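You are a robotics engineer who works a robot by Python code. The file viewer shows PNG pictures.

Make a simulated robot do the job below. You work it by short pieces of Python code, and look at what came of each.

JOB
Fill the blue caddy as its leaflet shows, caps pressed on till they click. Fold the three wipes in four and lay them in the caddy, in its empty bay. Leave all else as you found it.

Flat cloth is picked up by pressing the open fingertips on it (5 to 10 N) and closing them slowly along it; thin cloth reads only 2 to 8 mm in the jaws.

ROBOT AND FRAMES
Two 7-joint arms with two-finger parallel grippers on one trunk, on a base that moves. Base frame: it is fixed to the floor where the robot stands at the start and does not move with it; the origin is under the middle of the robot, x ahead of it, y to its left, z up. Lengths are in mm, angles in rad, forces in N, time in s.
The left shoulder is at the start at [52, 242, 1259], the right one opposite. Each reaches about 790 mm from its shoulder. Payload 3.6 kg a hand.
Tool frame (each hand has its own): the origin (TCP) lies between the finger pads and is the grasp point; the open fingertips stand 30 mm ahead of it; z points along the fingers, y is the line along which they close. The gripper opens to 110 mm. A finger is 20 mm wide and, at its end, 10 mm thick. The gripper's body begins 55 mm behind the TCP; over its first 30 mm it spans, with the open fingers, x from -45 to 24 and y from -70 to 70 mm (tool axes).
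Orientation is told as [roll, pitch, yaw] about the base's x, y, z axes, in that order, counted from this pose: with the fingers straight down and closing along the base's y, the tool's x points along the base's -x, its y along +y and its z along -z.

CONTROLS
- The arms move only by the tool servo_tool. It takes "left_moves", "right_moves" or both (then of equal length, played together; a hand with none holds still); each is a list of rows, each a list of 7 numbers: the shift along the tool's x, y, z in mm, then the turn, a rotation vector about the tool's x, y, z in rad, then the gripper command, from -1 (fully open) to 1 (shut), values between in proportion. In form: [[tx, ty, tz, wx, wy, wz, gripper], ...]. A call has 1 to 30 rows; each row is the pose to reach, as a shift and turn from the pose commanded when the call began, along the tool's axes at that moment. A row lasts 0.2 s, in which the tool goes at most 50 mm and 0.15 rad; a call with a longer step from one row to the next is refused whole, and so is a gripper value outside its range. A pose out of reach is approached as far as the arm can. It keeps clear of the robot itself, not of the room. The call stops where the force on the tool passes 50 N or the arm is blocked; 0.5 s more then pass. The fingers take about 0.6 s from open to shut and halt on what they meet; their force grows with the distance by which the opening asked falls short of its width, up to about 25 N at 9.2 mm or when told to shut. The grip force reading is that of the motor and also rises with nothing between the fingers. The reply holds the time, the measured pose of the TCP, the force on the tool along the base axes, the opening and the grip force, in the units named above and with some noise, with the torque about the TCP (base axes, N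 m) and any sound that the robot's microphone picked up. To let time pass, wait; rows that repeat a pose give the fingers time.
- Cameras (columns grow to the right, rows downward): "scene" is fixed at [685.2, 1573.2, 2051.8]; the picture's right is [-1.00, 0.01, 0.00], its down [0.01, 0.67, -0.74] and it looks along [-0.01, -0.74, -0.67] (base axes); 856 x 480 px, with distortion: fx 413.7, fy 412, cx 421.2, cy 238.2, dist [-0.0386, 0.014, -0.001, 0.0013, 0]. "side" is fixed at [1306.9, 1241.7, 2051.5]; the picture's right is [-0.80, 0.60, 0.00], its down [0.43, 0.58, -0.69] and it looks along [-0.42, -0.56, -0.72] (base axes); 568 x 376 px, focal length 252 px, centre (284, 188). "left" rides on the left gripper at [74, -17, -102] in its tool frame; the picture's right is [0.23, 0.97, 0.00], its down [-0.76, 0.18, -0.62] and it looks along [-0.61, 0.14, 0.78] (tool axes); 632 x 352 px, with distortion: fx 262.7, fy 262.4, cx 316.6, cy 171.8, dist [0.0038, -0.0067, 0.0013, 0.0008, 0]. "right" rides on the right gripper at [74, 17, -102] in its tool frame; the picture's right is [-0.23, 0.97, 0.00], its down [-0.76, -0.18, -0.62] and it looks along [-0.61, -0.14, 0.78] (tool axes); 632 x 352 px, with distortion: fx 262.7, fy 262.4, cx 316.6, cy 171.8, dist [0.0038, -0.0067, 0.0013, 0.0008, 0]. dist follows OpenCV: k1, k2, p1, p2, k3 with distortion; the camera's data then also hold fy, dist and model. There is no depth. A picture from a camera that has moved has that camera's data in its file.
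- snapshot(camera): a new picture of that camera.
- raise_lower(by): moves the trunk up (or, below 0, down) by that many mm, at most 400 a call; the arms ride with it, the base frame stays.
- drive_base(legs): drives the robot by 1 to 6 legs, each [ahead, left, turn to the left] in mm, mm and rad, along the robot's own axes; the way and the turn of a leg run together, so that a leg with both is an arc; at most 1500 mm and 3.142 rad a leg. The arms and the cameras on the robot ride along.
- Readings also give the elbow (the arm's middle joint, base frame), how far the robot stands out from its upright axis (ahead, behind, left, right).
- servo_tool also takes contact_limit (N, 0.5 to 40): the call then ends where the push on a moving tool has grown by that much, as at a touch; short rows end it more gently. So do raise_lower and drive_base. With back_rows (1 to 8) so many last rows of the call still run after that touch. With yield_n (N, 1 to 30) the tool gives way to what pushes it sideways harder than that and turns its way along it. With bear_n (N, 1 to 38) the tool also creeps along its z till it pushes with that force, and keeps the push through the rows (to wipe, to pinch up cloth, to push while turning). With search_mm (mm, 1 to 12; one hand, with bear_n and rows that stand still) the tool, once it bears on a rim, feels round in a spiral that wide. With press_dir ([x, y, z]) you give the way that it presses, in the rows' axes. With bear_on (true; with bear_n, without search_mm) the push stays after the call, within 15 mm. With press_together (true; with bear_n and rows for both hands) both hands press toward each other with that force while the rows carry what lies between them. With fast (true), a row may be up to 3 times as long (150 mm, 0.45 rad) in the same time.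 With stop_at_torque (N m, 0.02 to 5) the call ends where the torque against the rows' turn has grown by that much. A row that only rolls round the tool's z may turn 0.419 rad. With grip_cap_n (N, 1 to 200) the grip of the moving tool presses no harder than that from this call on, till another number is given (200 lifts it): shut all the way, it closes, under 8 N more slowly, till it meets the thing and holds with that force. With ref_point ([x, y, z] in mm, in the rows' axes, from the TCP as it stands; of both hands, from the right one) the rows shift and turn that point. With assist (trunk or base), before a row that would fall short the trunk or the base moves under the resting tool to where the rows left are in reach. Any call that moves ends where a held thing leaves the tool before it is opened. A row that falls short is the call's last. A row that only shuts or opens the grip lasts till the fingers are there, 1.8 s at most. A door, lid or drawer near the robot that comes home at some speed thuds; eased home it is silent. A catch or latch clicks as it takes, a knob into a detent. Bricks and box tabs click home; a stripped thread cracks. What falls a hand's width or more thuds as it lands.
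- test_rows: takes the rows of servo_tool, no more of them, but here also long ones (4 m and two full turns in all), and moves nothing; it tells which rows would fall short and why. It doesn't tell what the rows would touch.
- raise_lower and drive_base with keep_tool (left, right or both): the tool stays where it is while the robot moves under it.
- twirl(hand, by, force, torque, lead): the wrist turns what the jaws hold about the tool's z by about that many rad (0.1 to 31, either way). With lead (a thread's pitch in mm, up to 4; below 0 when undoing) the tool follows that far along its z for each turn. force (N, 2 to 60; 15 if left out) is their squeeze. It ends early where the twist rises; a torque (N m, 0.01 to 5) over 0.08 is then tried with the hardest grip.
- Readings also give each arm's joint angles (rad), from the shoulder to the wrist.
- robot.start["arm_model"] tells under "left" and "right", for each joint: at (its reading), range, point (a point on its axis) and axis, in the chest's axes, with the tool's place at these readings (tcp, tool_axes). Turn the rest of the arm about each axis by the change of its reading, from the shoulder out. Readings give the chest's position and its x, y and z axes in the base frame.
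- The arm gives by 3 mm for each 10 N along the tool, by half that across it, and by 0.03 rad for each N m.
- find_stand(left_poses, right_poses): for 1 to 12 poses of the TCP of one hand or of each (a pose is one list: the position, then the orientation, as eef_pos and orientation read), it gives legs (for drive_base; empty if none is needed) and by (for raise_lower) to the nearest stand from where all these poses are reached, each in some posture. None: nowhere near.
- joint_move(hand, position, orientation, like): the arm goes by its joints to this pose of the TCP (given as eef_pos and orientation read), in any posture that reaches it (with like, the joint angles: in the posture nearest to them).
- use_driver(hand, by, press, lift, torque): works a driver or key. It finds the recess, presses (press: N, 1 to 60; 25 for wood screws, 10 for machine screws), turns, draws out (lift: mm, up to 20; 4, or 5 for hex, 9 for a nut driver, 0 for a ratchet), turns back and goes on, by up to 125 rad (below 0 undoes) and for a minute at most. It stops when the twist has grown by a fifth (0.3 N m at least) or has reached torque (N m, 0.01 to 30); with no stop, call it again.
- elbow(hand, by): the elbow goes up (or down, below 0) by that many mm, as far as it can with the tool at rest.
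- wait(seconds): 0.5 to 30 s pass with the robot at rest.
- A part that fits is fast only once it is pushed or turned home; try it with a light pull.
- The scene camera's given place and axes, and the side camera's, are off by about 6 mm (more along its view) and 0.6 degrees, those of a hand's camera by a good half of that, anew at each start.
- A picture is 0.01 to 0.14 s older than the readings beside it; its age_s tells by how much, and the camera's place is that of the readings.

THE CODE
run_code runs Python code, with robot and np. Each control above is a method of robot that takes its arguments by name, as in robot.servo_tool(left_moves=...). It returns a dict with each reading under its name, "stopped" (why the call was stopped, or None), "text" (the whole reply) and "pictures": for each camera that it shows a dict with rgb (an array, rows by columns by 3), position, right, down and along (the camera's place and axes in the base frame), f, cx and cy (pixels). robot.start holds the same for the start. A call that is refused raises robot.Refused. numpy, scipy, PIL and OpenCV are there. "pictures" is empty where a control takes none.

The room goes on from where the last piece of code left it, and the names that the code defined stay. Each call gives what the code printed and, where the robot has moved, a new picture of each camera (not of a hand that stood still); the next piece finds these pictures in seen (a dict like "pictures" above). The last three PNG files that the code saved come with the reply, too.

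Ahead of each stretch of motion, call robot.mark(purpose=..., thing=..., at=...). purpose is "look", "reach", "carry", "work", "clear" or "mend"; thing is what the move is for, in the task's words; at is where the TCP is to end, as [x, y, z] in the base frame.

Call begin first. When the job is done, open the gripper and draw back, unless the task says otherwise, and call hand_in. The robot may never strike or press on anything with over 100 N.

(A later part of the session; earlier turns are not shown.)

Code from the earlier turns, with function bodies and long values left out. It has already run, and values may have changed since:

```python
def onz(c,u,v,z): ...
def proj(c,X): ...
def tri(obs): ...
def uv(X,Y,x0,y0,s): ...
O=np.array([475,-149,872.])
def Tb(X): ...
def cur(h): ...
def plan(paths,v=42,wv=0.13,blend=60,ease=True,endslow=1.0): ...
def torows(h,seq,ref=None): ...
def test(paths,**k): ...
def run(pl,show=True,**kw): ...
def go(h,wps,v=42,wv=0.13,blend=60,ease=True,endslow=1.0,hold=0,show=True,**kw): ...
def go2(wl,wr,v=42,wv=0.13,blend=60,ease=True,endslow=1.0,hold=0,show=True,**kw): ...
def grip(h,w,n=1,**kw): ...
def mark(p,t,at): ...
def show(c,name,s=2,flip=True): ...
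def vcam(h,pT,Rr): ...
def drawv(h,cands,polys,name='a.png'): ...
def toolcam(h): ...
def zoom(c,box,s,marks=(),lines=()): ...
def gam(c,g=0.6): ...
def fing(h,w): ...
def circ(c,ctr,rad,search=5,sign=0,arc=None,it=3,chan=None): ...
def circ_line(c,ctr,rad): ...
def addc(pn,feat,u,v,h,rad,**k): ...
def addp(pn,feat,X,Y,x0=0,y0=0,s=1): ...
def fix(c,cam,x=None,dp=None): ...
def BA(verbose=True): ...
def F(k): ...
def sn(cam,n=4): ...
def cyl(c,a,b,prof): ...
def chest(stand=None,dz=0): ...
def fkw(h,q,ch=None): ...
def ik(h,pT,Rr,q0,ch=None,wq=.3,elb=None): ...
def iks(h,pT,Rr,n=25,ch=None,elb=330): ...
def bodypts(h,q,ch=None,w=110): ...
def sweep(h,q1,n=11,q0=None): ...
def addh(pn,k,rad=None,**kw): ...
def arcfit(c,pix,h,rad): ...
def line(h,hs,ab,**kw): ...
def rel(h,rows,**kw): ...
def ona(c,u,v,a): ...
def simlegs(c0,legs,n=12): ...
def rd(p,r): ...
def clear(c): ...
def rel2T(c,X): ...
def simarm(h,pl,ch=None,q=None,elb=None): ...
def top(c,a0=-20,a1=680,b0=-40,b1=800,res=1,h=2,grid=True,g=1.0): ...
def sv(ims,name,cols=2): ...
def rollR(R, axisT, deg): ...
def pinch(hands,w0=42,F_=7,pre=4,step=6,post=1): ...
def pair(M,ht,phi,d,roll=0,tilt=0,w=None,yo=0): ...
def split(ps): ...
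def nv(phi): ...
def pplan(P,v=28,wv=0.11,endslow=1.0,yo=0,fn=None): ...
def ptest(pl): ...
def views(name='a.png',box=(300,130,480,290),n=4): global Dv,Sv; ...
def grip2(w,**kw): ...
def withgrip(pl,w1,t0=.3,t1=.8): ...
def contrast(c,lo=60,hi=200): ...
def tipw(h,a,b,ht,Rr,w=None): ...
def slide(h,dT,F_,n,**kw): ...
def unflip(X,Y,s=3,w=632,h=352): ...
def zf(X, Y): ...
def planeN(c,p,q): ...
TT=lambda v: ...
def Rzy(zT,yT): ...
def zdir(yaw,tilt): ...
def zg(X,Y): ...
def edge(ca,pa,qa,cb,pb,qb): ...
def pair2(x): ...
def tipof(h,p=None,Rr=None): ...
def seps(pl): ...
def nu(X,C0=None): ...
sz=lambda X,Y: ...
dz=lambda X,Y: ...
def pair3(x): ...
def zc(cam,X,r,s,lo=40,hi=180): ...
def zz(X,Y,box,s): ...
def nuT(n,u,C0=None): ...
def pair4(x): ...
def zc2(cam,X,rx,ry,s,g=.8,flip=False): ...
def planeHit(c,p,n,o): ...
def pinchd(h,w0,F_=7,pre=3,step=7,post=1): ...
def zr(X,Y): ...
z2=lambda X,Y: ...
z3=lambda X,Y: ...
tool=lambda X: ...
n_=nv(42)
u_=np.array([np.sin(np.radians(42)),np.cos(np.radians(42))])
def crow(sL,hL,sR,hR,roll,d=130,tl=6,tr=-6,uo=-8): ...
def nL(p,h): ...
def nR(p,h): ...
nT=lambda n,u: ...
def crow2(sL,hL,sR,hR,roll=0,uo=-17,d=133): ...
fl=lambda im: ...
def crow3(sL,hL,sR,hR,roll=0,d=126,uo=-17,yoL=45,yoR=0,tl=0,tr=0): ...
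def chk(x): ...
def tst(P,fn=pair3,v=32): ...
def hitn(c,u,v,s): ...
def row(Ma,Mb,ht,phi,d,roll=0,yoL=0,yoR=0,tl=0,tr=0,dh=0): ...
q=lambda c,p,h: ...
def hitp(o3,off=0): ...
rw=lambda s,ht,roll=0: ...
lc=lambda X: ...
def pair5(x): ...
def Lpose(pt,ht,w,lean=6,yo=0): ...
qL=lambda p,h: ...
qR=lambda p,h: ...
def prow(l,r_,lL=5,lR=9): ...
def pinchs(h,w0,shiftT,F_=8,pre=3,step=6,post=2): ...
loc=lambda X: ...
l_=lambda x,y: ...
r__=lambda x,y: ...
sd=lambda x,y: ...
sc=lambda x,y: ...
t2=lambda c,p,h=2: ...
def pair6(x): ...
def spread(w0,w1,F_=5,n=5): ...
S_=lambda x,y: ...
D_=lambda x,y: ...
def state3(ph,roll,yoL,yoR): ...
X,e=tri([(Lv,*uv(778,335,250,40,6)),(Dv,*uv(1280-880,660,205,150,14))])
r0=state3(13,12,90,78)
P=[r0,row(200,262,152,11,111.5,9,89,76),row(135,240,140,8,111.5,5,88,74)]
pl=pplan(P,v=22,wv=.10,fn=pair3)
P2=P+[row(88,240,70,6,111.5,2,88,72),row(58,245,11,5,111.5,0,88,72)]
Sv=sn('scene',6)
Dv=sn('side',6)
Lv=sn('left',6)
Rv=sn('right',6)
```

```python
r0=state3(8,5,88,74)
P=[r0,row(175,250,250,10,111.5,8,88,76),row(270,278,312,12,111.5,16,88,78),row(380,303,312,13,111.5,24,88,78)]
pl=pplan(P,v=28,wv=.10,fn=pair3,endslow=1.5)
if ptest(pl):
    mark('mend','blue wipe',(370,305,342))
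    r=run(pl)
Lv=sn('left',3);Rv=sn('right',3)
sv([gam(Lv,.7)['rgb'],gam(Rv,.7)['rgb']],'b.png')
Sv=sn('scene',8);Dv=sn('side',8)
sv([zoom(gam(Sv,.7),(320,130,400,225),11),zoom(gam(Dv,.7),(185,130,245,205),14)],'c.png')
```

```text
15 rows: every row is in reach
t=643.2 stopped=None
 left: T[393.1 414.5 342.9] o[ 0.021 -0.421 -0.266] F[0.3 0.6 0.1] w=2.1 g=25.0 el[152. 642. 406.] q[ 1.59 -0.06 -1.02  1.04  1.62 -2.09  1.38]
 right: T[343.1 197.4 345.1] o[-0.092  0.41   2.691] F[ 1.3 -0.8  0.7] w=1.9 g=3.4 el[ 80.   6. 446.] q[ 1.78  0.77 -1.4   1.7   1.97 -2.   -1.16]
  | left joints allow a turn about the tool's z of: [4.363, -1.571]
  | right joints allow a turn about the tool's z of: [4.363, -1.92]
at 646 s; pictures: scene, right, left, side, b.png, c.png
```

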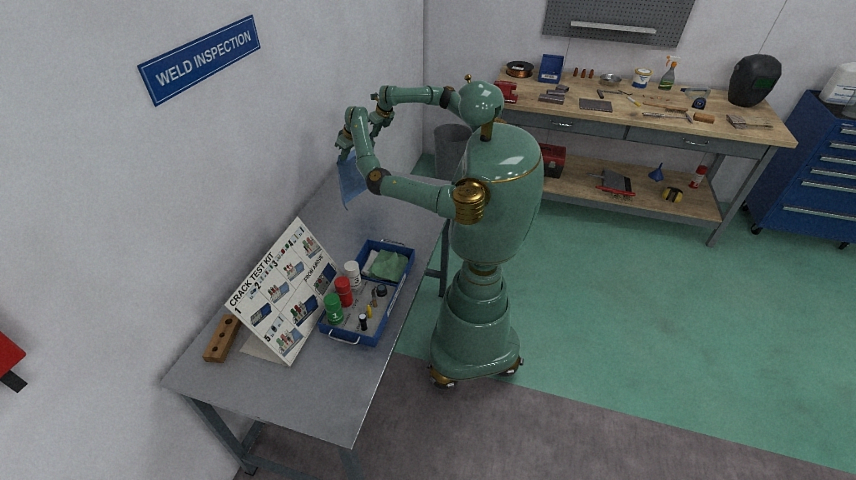

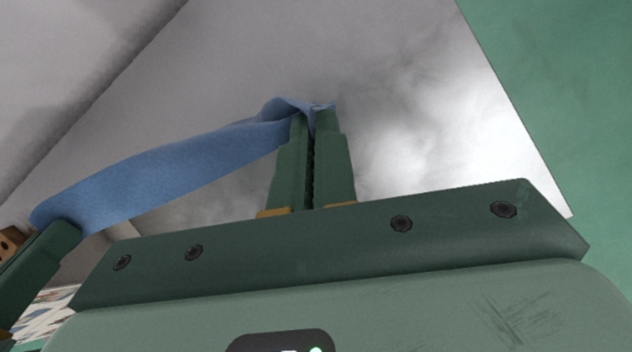

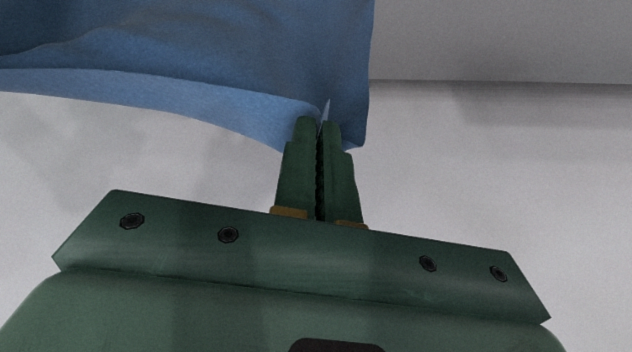

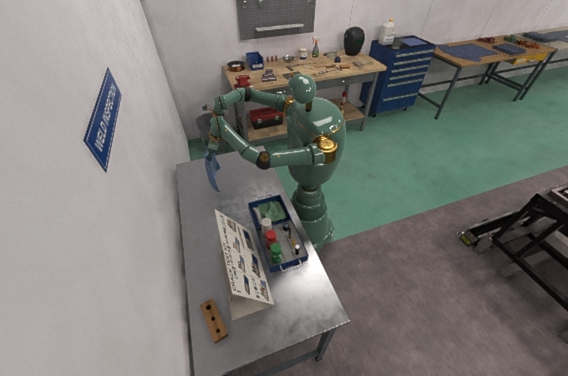

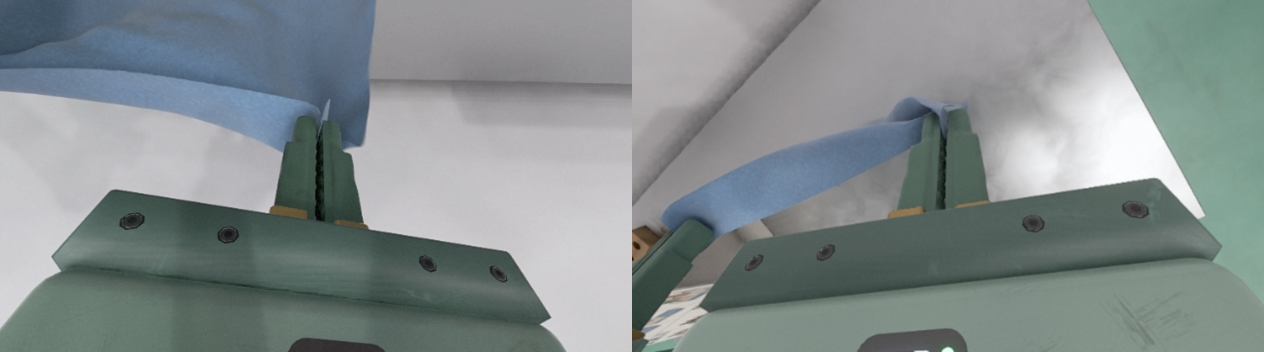

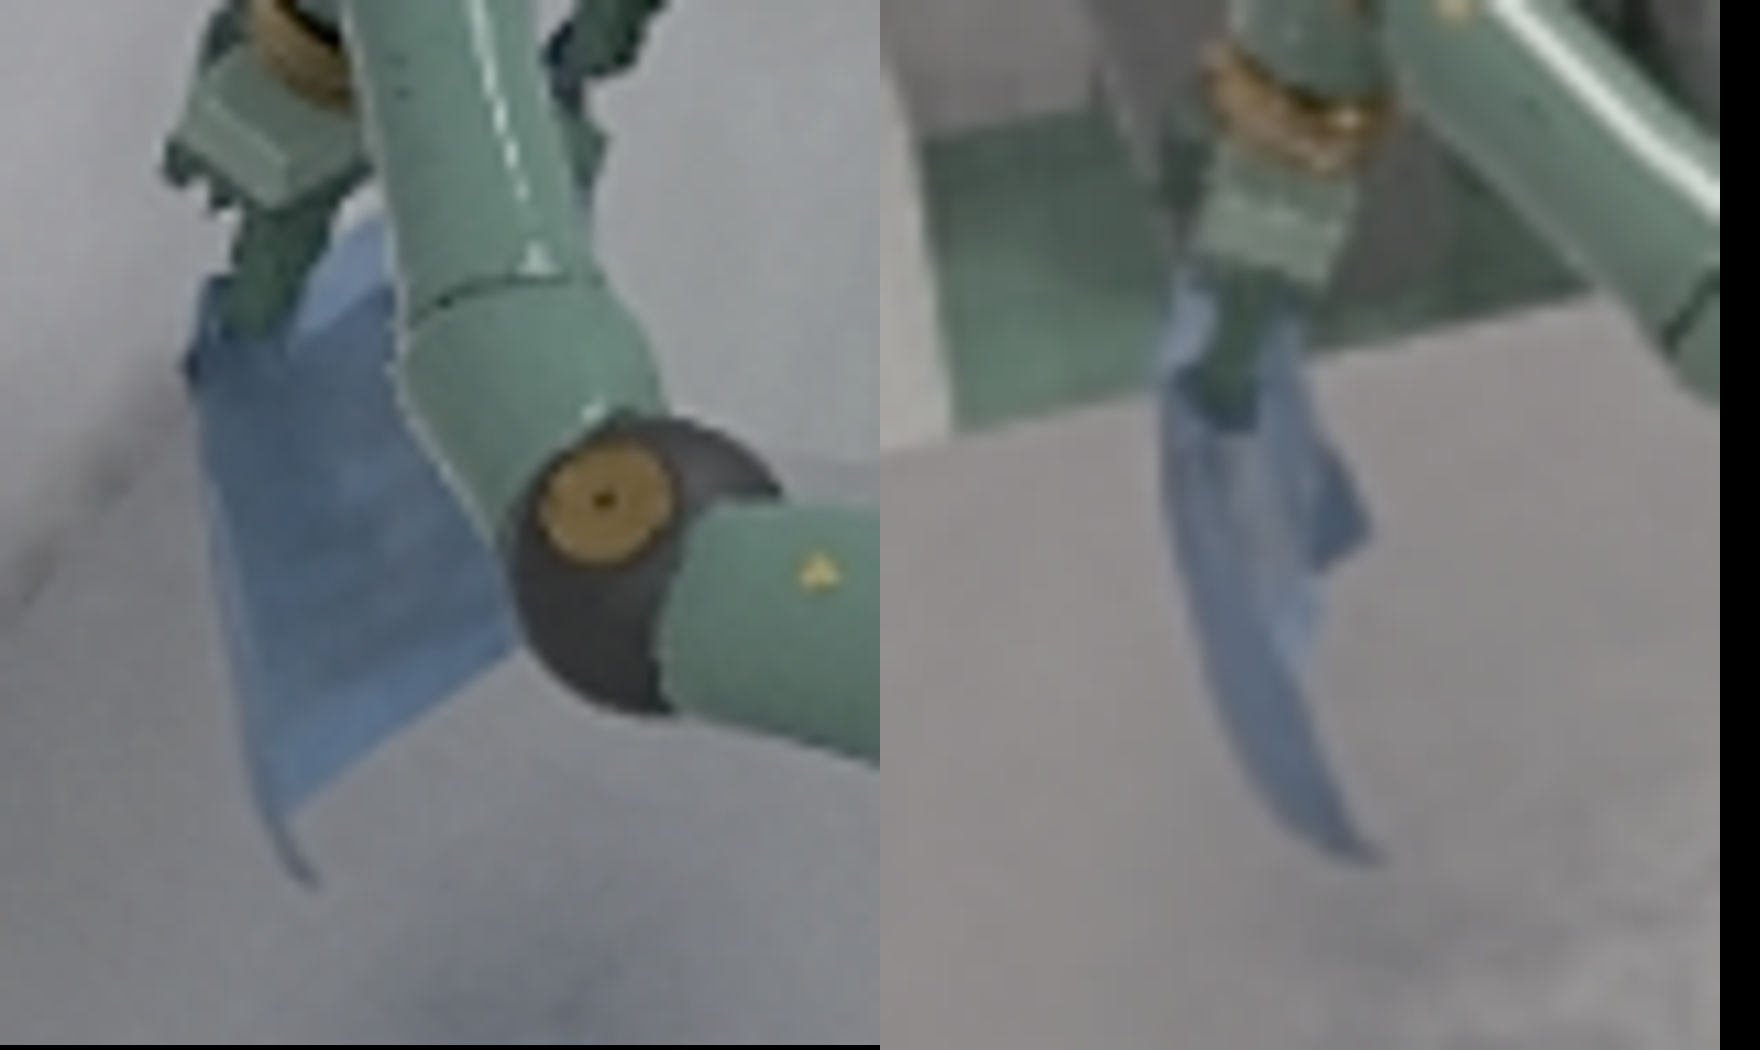

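```python
S_=lambda x,y:(Sv,*uv(x,y,320,130,11));D_=lambda x,y:(Dv,*uv(x-880,y,185,130,14))
X,e=tri([S_(320,888),D_(1387,862)]);print('corner',Tb(X).round(),e)
for hh in (30,45,60,75):
    print(hh,[Tb(onz(*S_(*p),O[2]+hh)).round()[:2] for p in ((320,888),(290,822),(400,738),(515,652))],[Tb(onz(*D_(*p),O[2]+hh)).round()[:2] for p in ((1387,862),(1345,800),(1310,680),(1322,575),(1373,532))])
print(tipof('left'),tipof('right'))
Rv=sn('right',5)
sv([zoom(gam(Rv,.6),(200,60,380,180),6)],'a.png')
for p in ((336,104),):
    for hh in (30,45,60,75):
        X=onz(Rv,*p,O[2]+hh);print(hh,Tb(X).round(),((proj(Dv,X)[0]-[185,130]+.5)*14+[880,0]).round())
```

```text
corner [393. 449.  80.] [0.033314635790850505, 0.033314635790894956]
30 [array([424., 393.]), array([454., 356.]), array([434., 288.]), array([411., 215.])] [array([393., 399.]), array([405., 353.]), array([407., 267.]), array([389., 194.]), array([360., 171.])]
45 [array([414., 410.]), array([444., 373.]), array([424., 306.]), array([401., 234.])] [array([393., 414.]), array([404., 369.]), array([407., 284.]), array([389., 212.]), array([361., 189.])]
60 [array([405., 427.]), array([435., 391.]), array([415., 324.]), array([392., 253.])] [array([393., 429.]), array([404., 385.]), array([406., 301.]), array([389., 230.]), array([361., 207.])]
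75 [array([396., 444.]), array([425., 408.]), array([405., 343.]), array([383., 272.])] [array([393., 444.]), array([404., 400.]), array([406., 318.]), array([389., 247.]), array([361., 225.])]
[405.04816526 411.88742532 312.22561546] [354.99168746 194.6641091  313.20273087]
30 [367. 209.  30.] [1372.  584.]
45 [367. 207.  45.] [1367.  559.]
60 [366. 205.  60.] [1362.  533.]
75 [366. 204.  75.] [1356.  508.]
at 646 s; pictures: a.png
```

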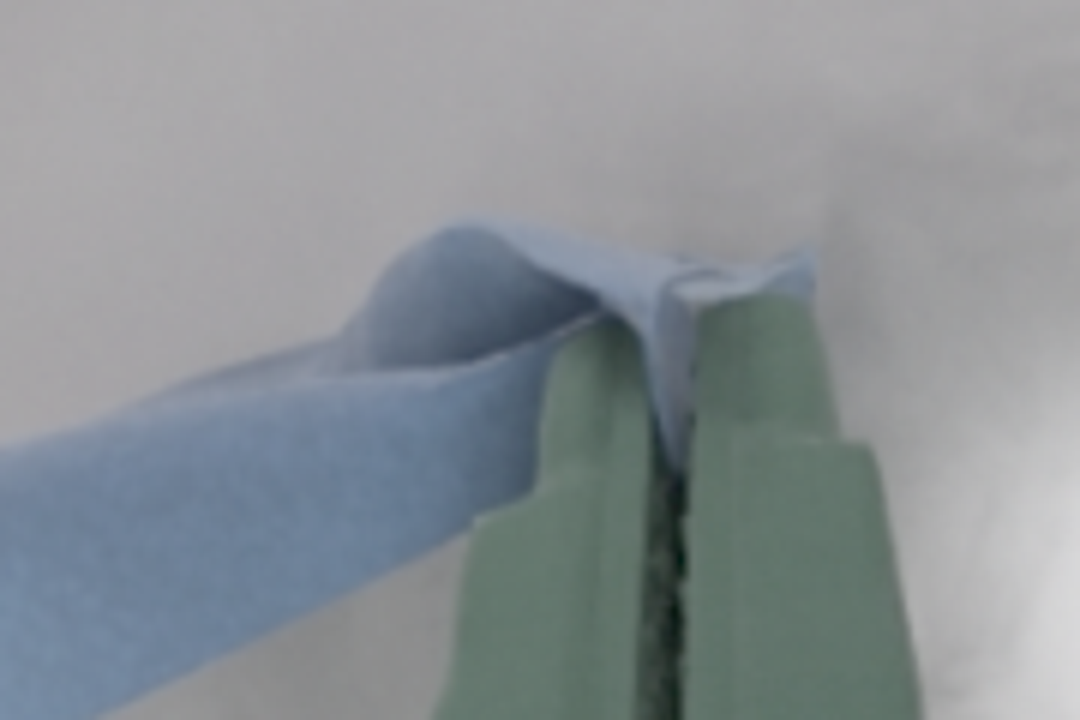

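```python
r0=state3(13,24,88,78)
P=[r0,row(402,298,280,13,111.5,27,88,78),row(396,299,254,13,111.5,27,88,78),row(355,306,240,13,111.5,22,89,78),row(310,314,227,13,111.5,17,90,78),row(262,322,204,13,111.5,12,90,78)]
pl=pplan(P,v=20,wv=.10,fn=pair3)
P2=P+[row(210,331,150,13,111.5,8,88,78),row(150,341,82,13,111.5,3,86,78),row(102,349,31,13,111.5,0,85,78),row(78,353,11,13,111.5,0,85,78)]
ptest(pplan(P2,v=30,wv=.10,fn=pair3))
if ptest(pl):
    mark('carry','blue wipe',(256,323,236))
    r=run(pl)
Lv=sn('left',3);Rv=sn('right',3)
sv([gam(Lv,.7)['rgb'],gam(Rv,.7)['rgb']],'b.png')
Sv=sn('scene',6);Dv=sn('side',6)
sv([zoom(gam(Sv,.7),(335,150,415,235),11),zoom(gam(Dv,.7),(200,140,260,210),14)],'c.png')
```

```text
18 rows: every row is in reach
13 rows: every row is in reach
t=648.5 stopped=None
 left: T[280.5 431.7 236.6] o[-0.005 -0.209 -0.227] F[0.9 0.4 0.1] w=2.1 g=25.1 el[146. 702. 338.] q[ 1.39  0.14 -1.19  1.56  1.9  -2.25  1.85]
 right: T[230.5 215.6 237. ] o[-0.049  0.204  2.696] F[ 0.8 -0.7  0.7] w=1.9 g=3.3 el[ 50. -28. 407.] q[ 1.63  0.92 -1.49  2.09  2.   -1.93 -0.92]
  | left joints allow a turn about the tool's z of: [5.061, -1.222]
  | right joints allow a turn about the tool's z of: [4.014, -2.443]
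at 649 s; pictures: scene, right, left, side, b.png, c.png
```

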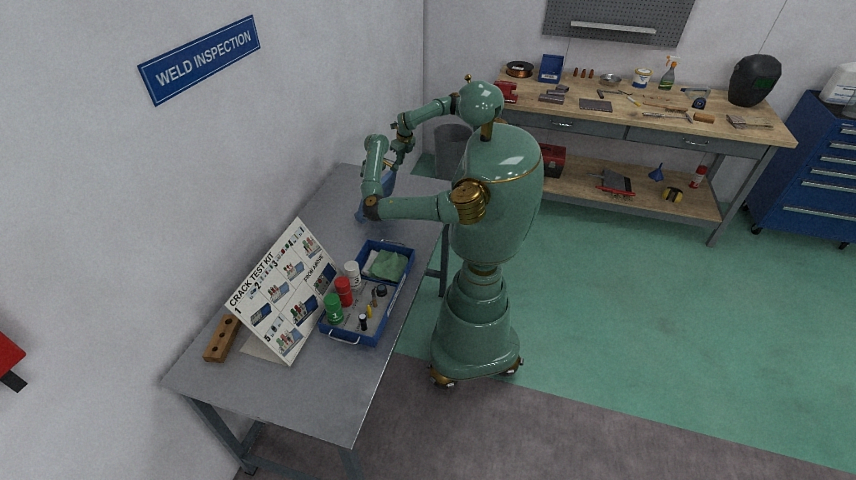

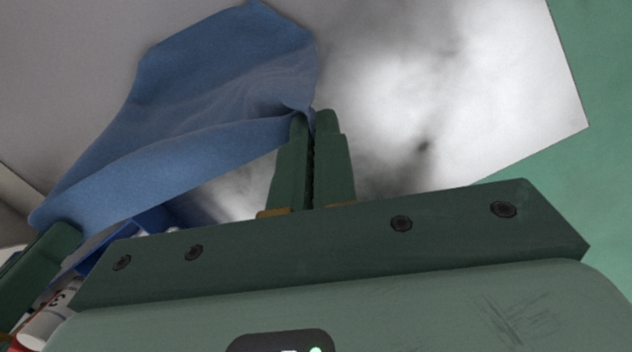

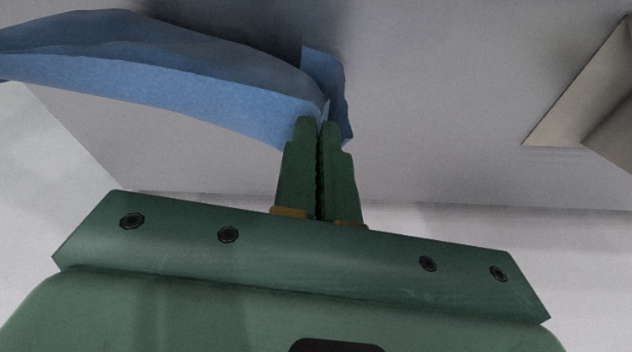

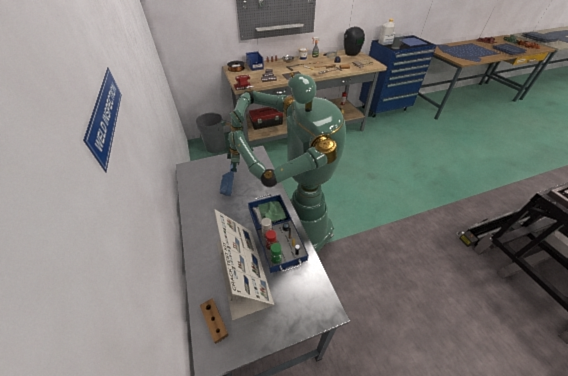

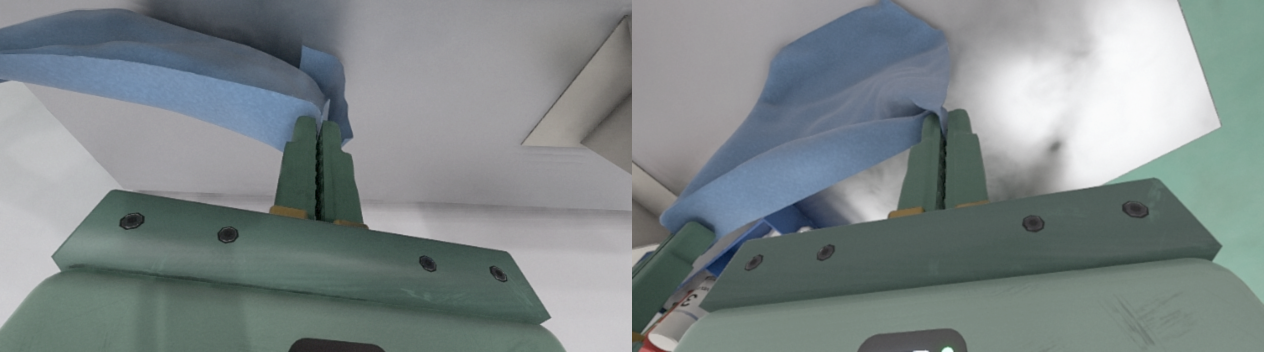

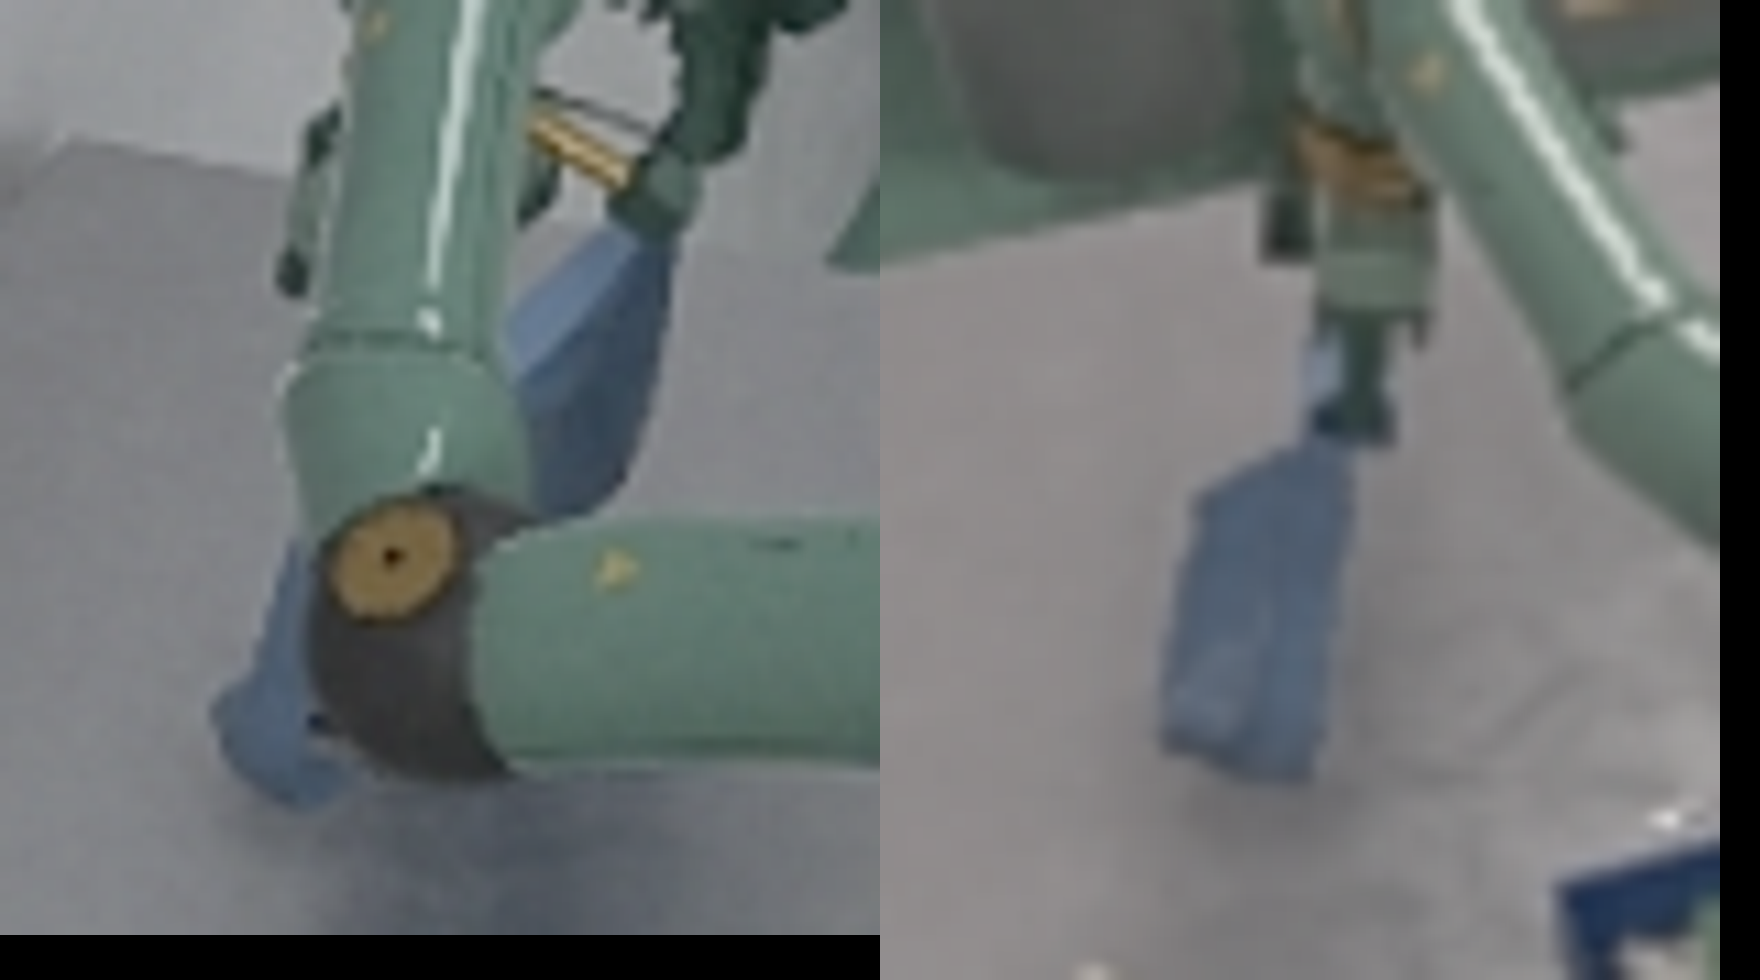

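```python
Lv=sn('left',6);Rv=sn('right',6)
sv([zoom(gam(Lv,.5),(240,10,400,160),6),zoom(gam(Rv,.6),(100,0,340,150),4)],'a.png')
sv([top(Lv,230,450,300,500,.25,3,g=.5),top(Rv,230,450,170,450,.3,3,g=.6)],'b.png')
```

```text
at 649 s; pictures: a.png, b.png
```

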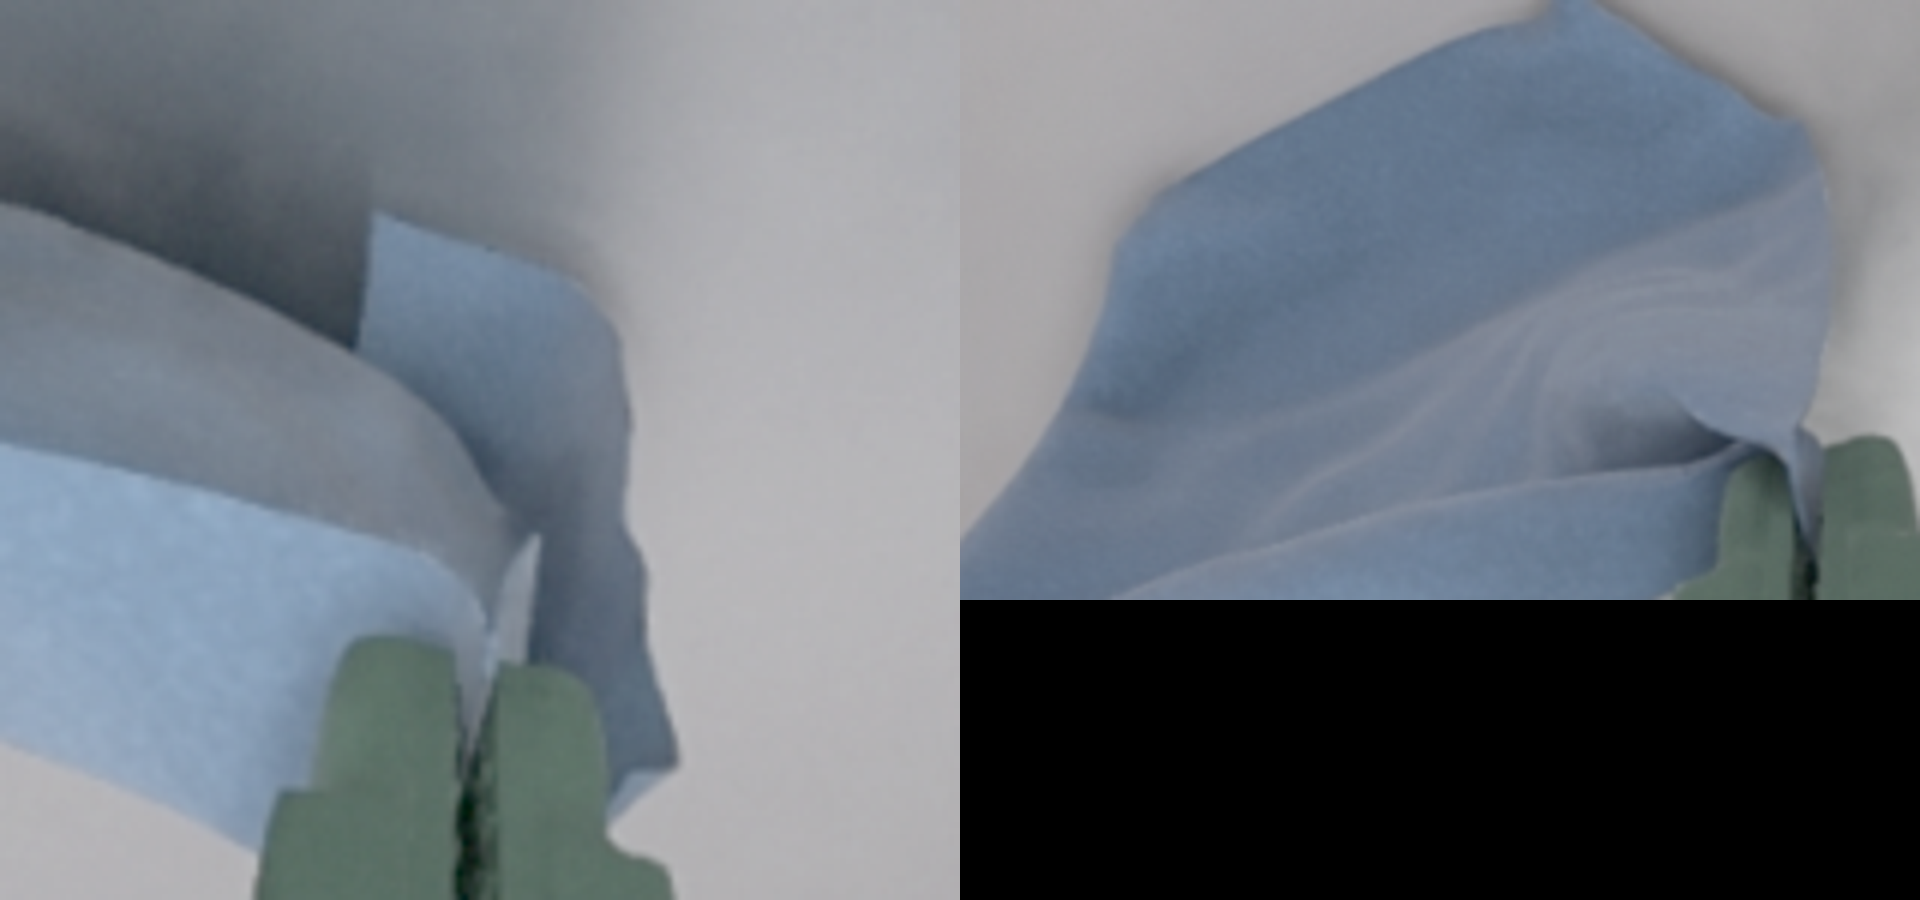

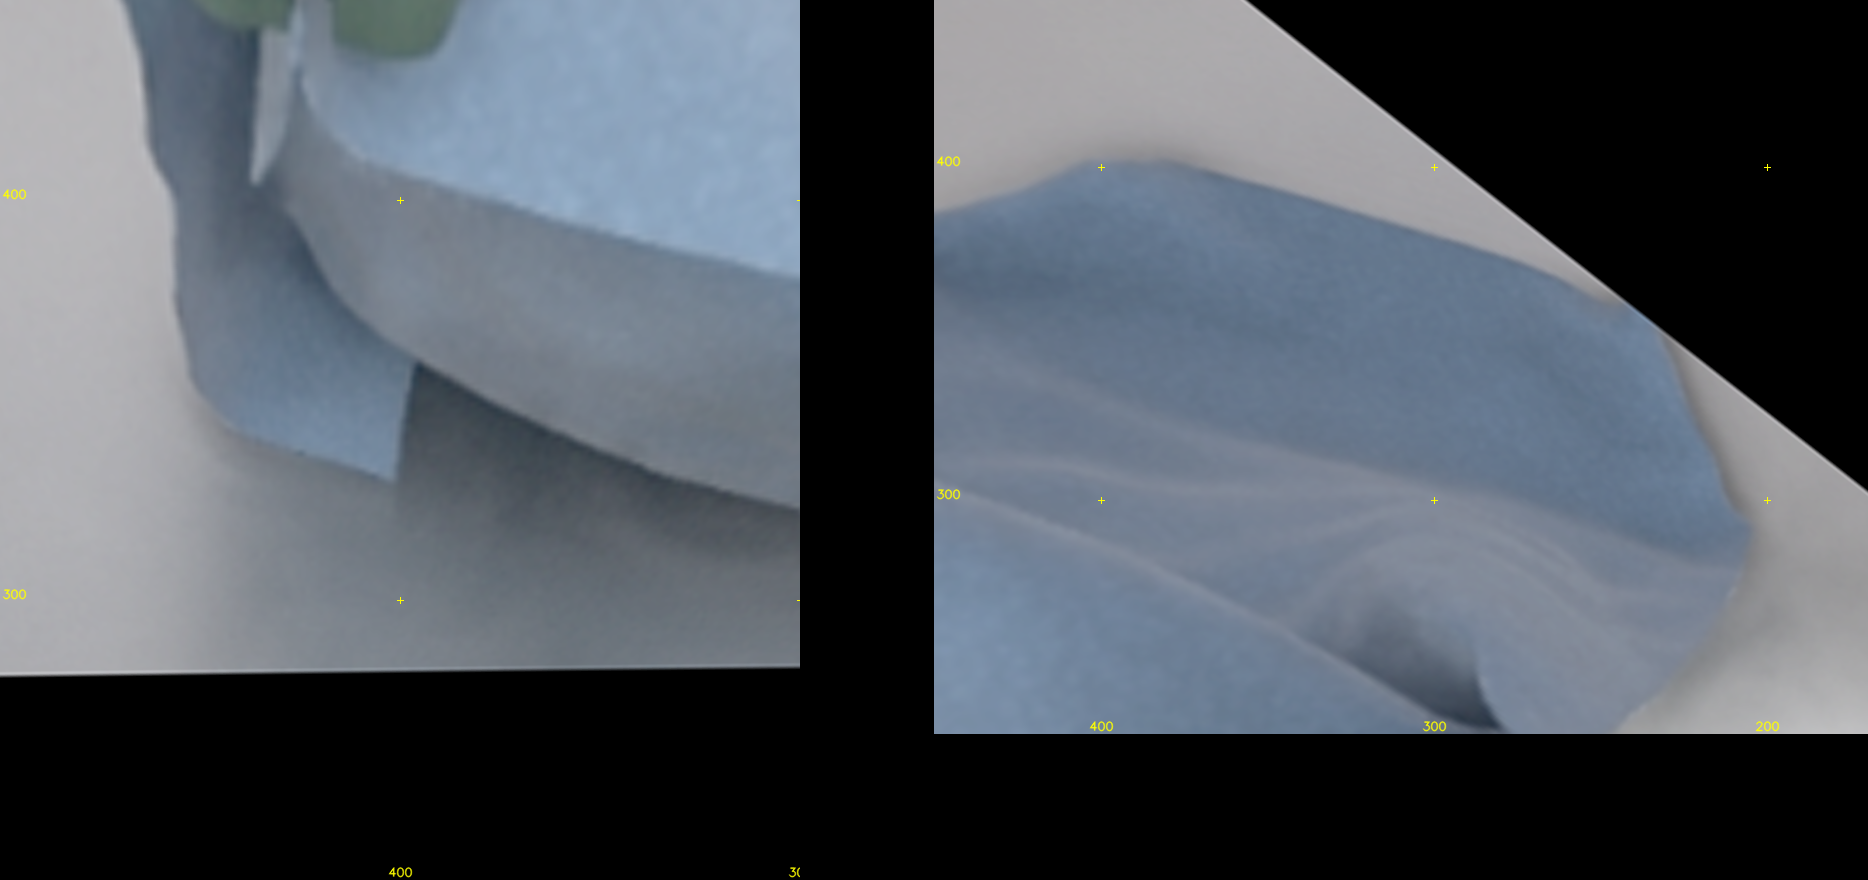

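```python
print(n_,u_)
n2=np.array(n_[:2]);u2=np.array(u_[:2])
Eb=np.array([174.,366.])
r0=state3(13,12,90,78)
A0=Eb-28*n2
P=[r0,row(245,332,262,19,111.5,9,90,80),row(200,355,285,32,111.5,4,90,84),row(*A0,276,42,111.5,0,90,86)]
pl=pplan(P,v=20,wv=.09,fn=pair3,endslow=1.6)
def frow(s,ht,roll,d=111.5,E=None,phi=42,yR=86): 
    E=Eb if E is None else E
    return row(*(E+s*np.array(nv(phi))[:2]),ht,phi,d,roll,90,yR)
P2=P+[frow(-5,240,2),frow(35,205,8),frow(80,165,14),frow(115,135,20),frow(95,105,15),frow(55,60,8),frow(22,14,0)]
ptest(pplan(P2,v=30,wv=.10,fn=pair3))
if ptest(pl):
    mark('mend','blue wipe',(*A0,309))
    r=run(pl)
Lv=sn('left',3);Rv=sn('right',3)
sv([gam(Lv,.7)['rgb'],gam(Rv,.7)['rgb']],'b.png')
Sv=sn('scene',6);Dv=sn('side',6)
sv([zoom(gam(Sv,.7),(355,140,445,240),10),zoom(gam(Dv,.7),(205,135,275,210),13)],'c.png')
```

```text
[ 0.74314483 -0.66913061] [0.66913061 0.74314483]
21 rows: every row is in reach
14 rows: every row is in reach
t=652.3 stopped=None
 left: T[227.5 468.1 309.6] o[ 0.004  0.    -0.732] F[0.6 0.4 0. ] w=2.1 g=24.7 el[152. 733. 412.] q[ 1.64  0.24 -1.25  1.64  2.48 -2.41  1.59]
 right: T[ 79.2 301.5 310.8] o[2.000e-03 3.000e-03 2.341e+00] F[ 0.8 -0.4  0.4] w=1.9 g=3.0 el[ 70.  13. 505.] q[ 2.05  0.74 -1.6   2.4   2.52 -1.85 -0.12]
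  | left joints allow a turn about the tool's z of: [4.887, -2.269]
  | right joints allow a turn about the tool's z of: [4.014, -3.491]
at 653 s; pictures: scene, right, left, side, b.png, c.png
```

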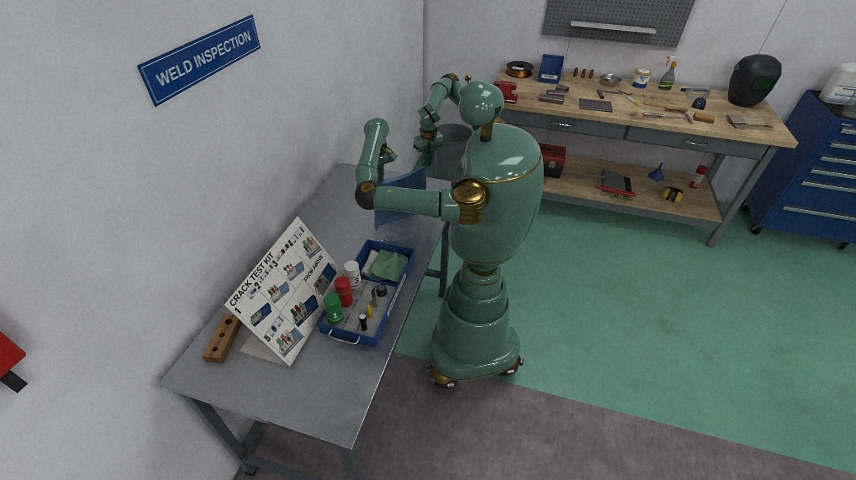

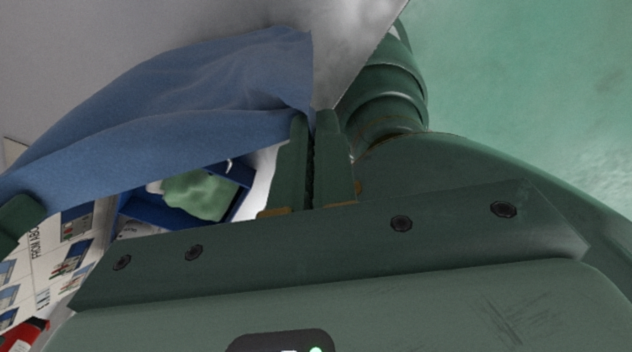

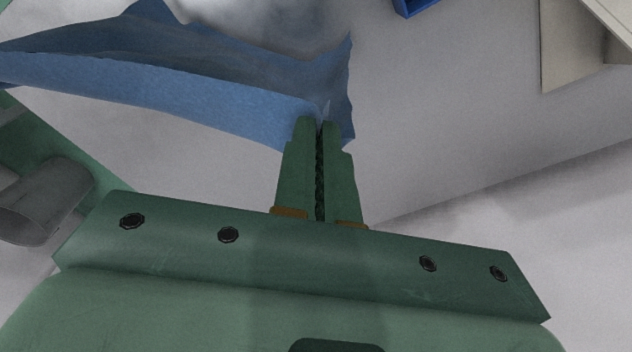

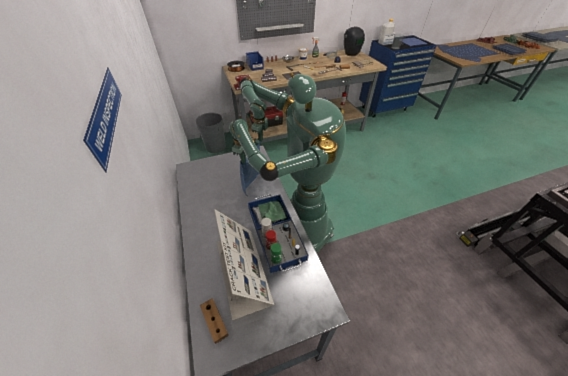

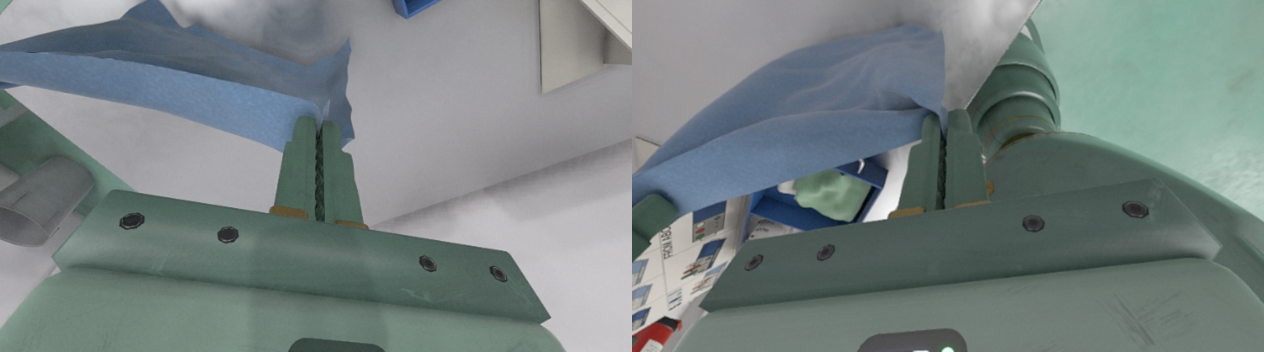

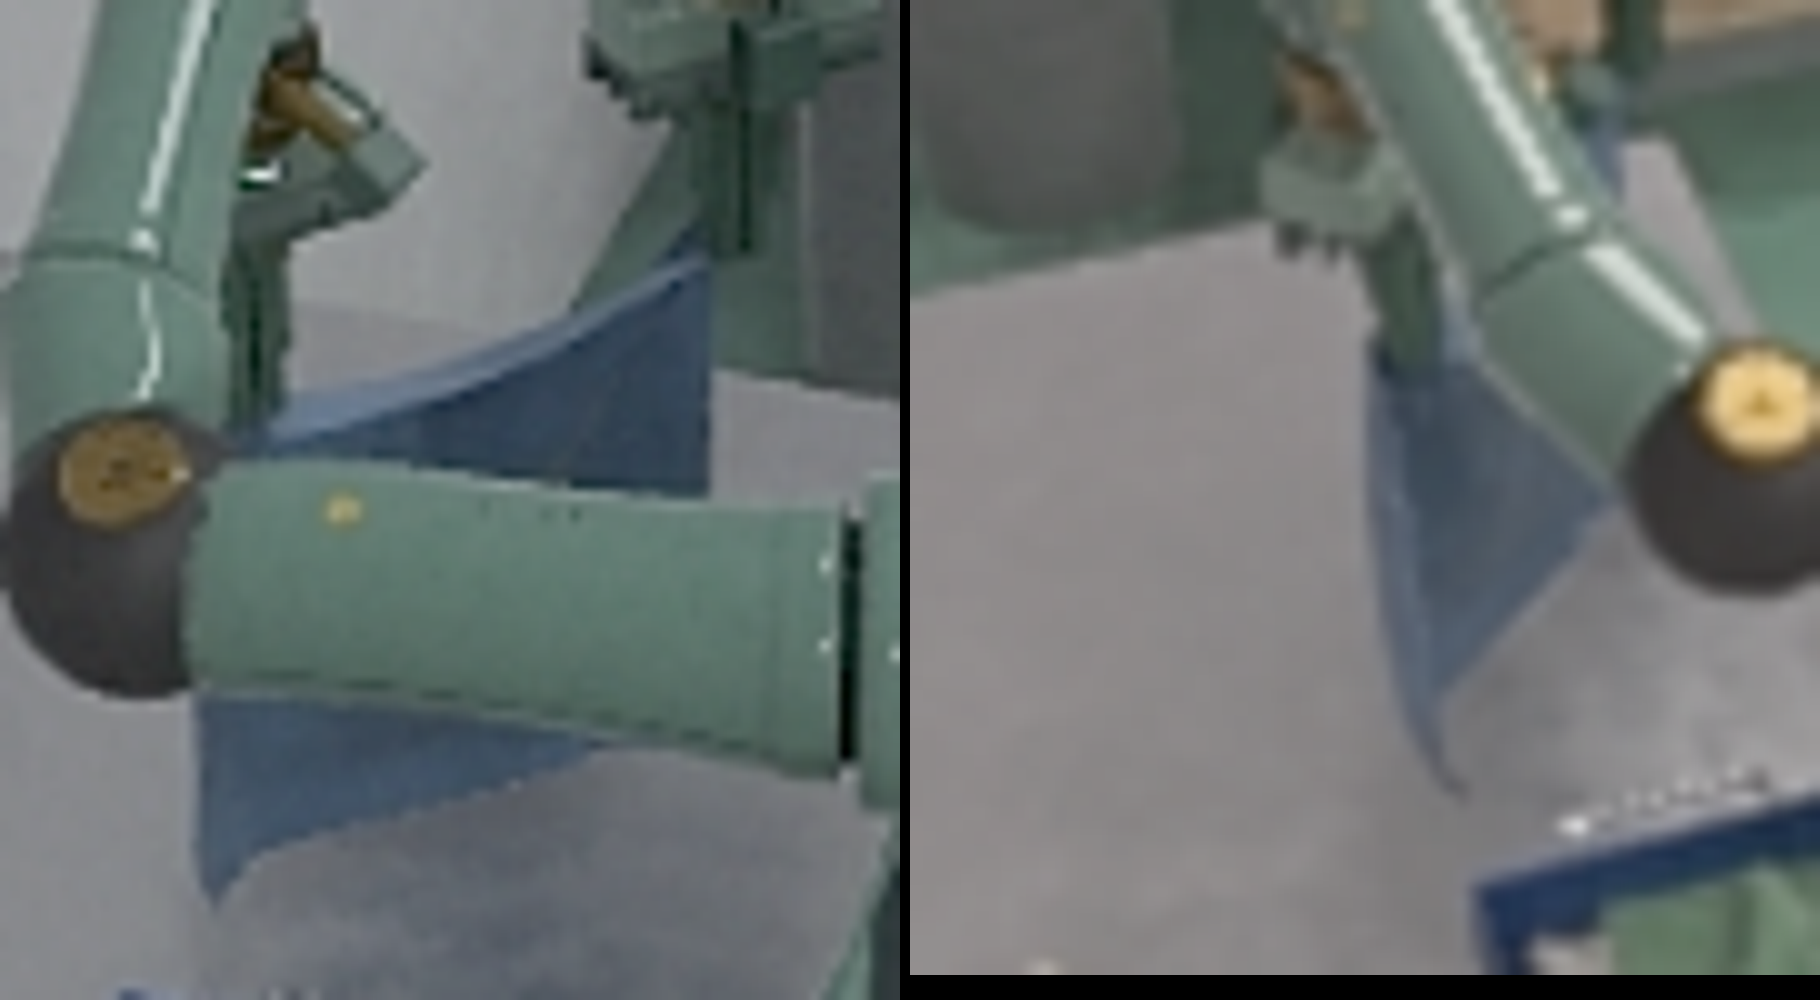

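```python
X,e=tri([(Lv,351,32),(Sv,*uv(215,908,355,140,10)),(Dv,*uv(1467-910,800,205,135,13))]);print('corner',Tb(X).round(),np.round(e,1))
r0=state3(42,0,90,86)
P=[r0,frow(-10,243,2),frow(35,203,8),frow(82,163,14),frow(118,132,20)]
pl=pplan(P,v=20,wv=.09,fn=pair3,endslow=1.2)
if ptest(pl):
    mark('work','blue wipe',(*(Eb+108*n2),163))
    r=run(pl)
Lv=sn('left',3);Rv=sn('right',3)
sv([gam(Lv,.7)['rgb'],gam(Rv,.7)['rgb']],'b.png')
Sv=sn('scene',6);Dv=sn('side',6)
sv([zoom(gam(Sv,.7),(345,150,435,240),10),zoom(gam(Dv,.7),(200,140,270,210),13)],'c.png')
```

```text
corner [244. 509.  46.] [2.7 4.  3.9]
12 rows: every row is in reach
t=656.1 stopped=None
 left: T[328.7 375.9 162.7] o[-0.002 -0.345 -0.734] F[0.9 0.8 0. ] w=2.1 g=24.8 el[120. 650. 272.] q[ 1.15 -0.04 -1.02  1.27  1.37 -1.88  0.9 ]
 right: T[178.8 211.2 164.3] o[-0.028  0.348  2.335] F[ 1.3 -0.6  0.5] w=1.9 g=3.1 el[ 59. -20. 402.] q[ 1.65  0.88 -1.82  2.29  1.73 -1.92 -0.27]
  | left joints allow a turn about the tool's z of: [3.84, -2.269]
  | right joints allow a turn about the tool's z of: [3.316, -2.793]
at 656 s; pictures: scene, right, left, side, b.png, c.png
```

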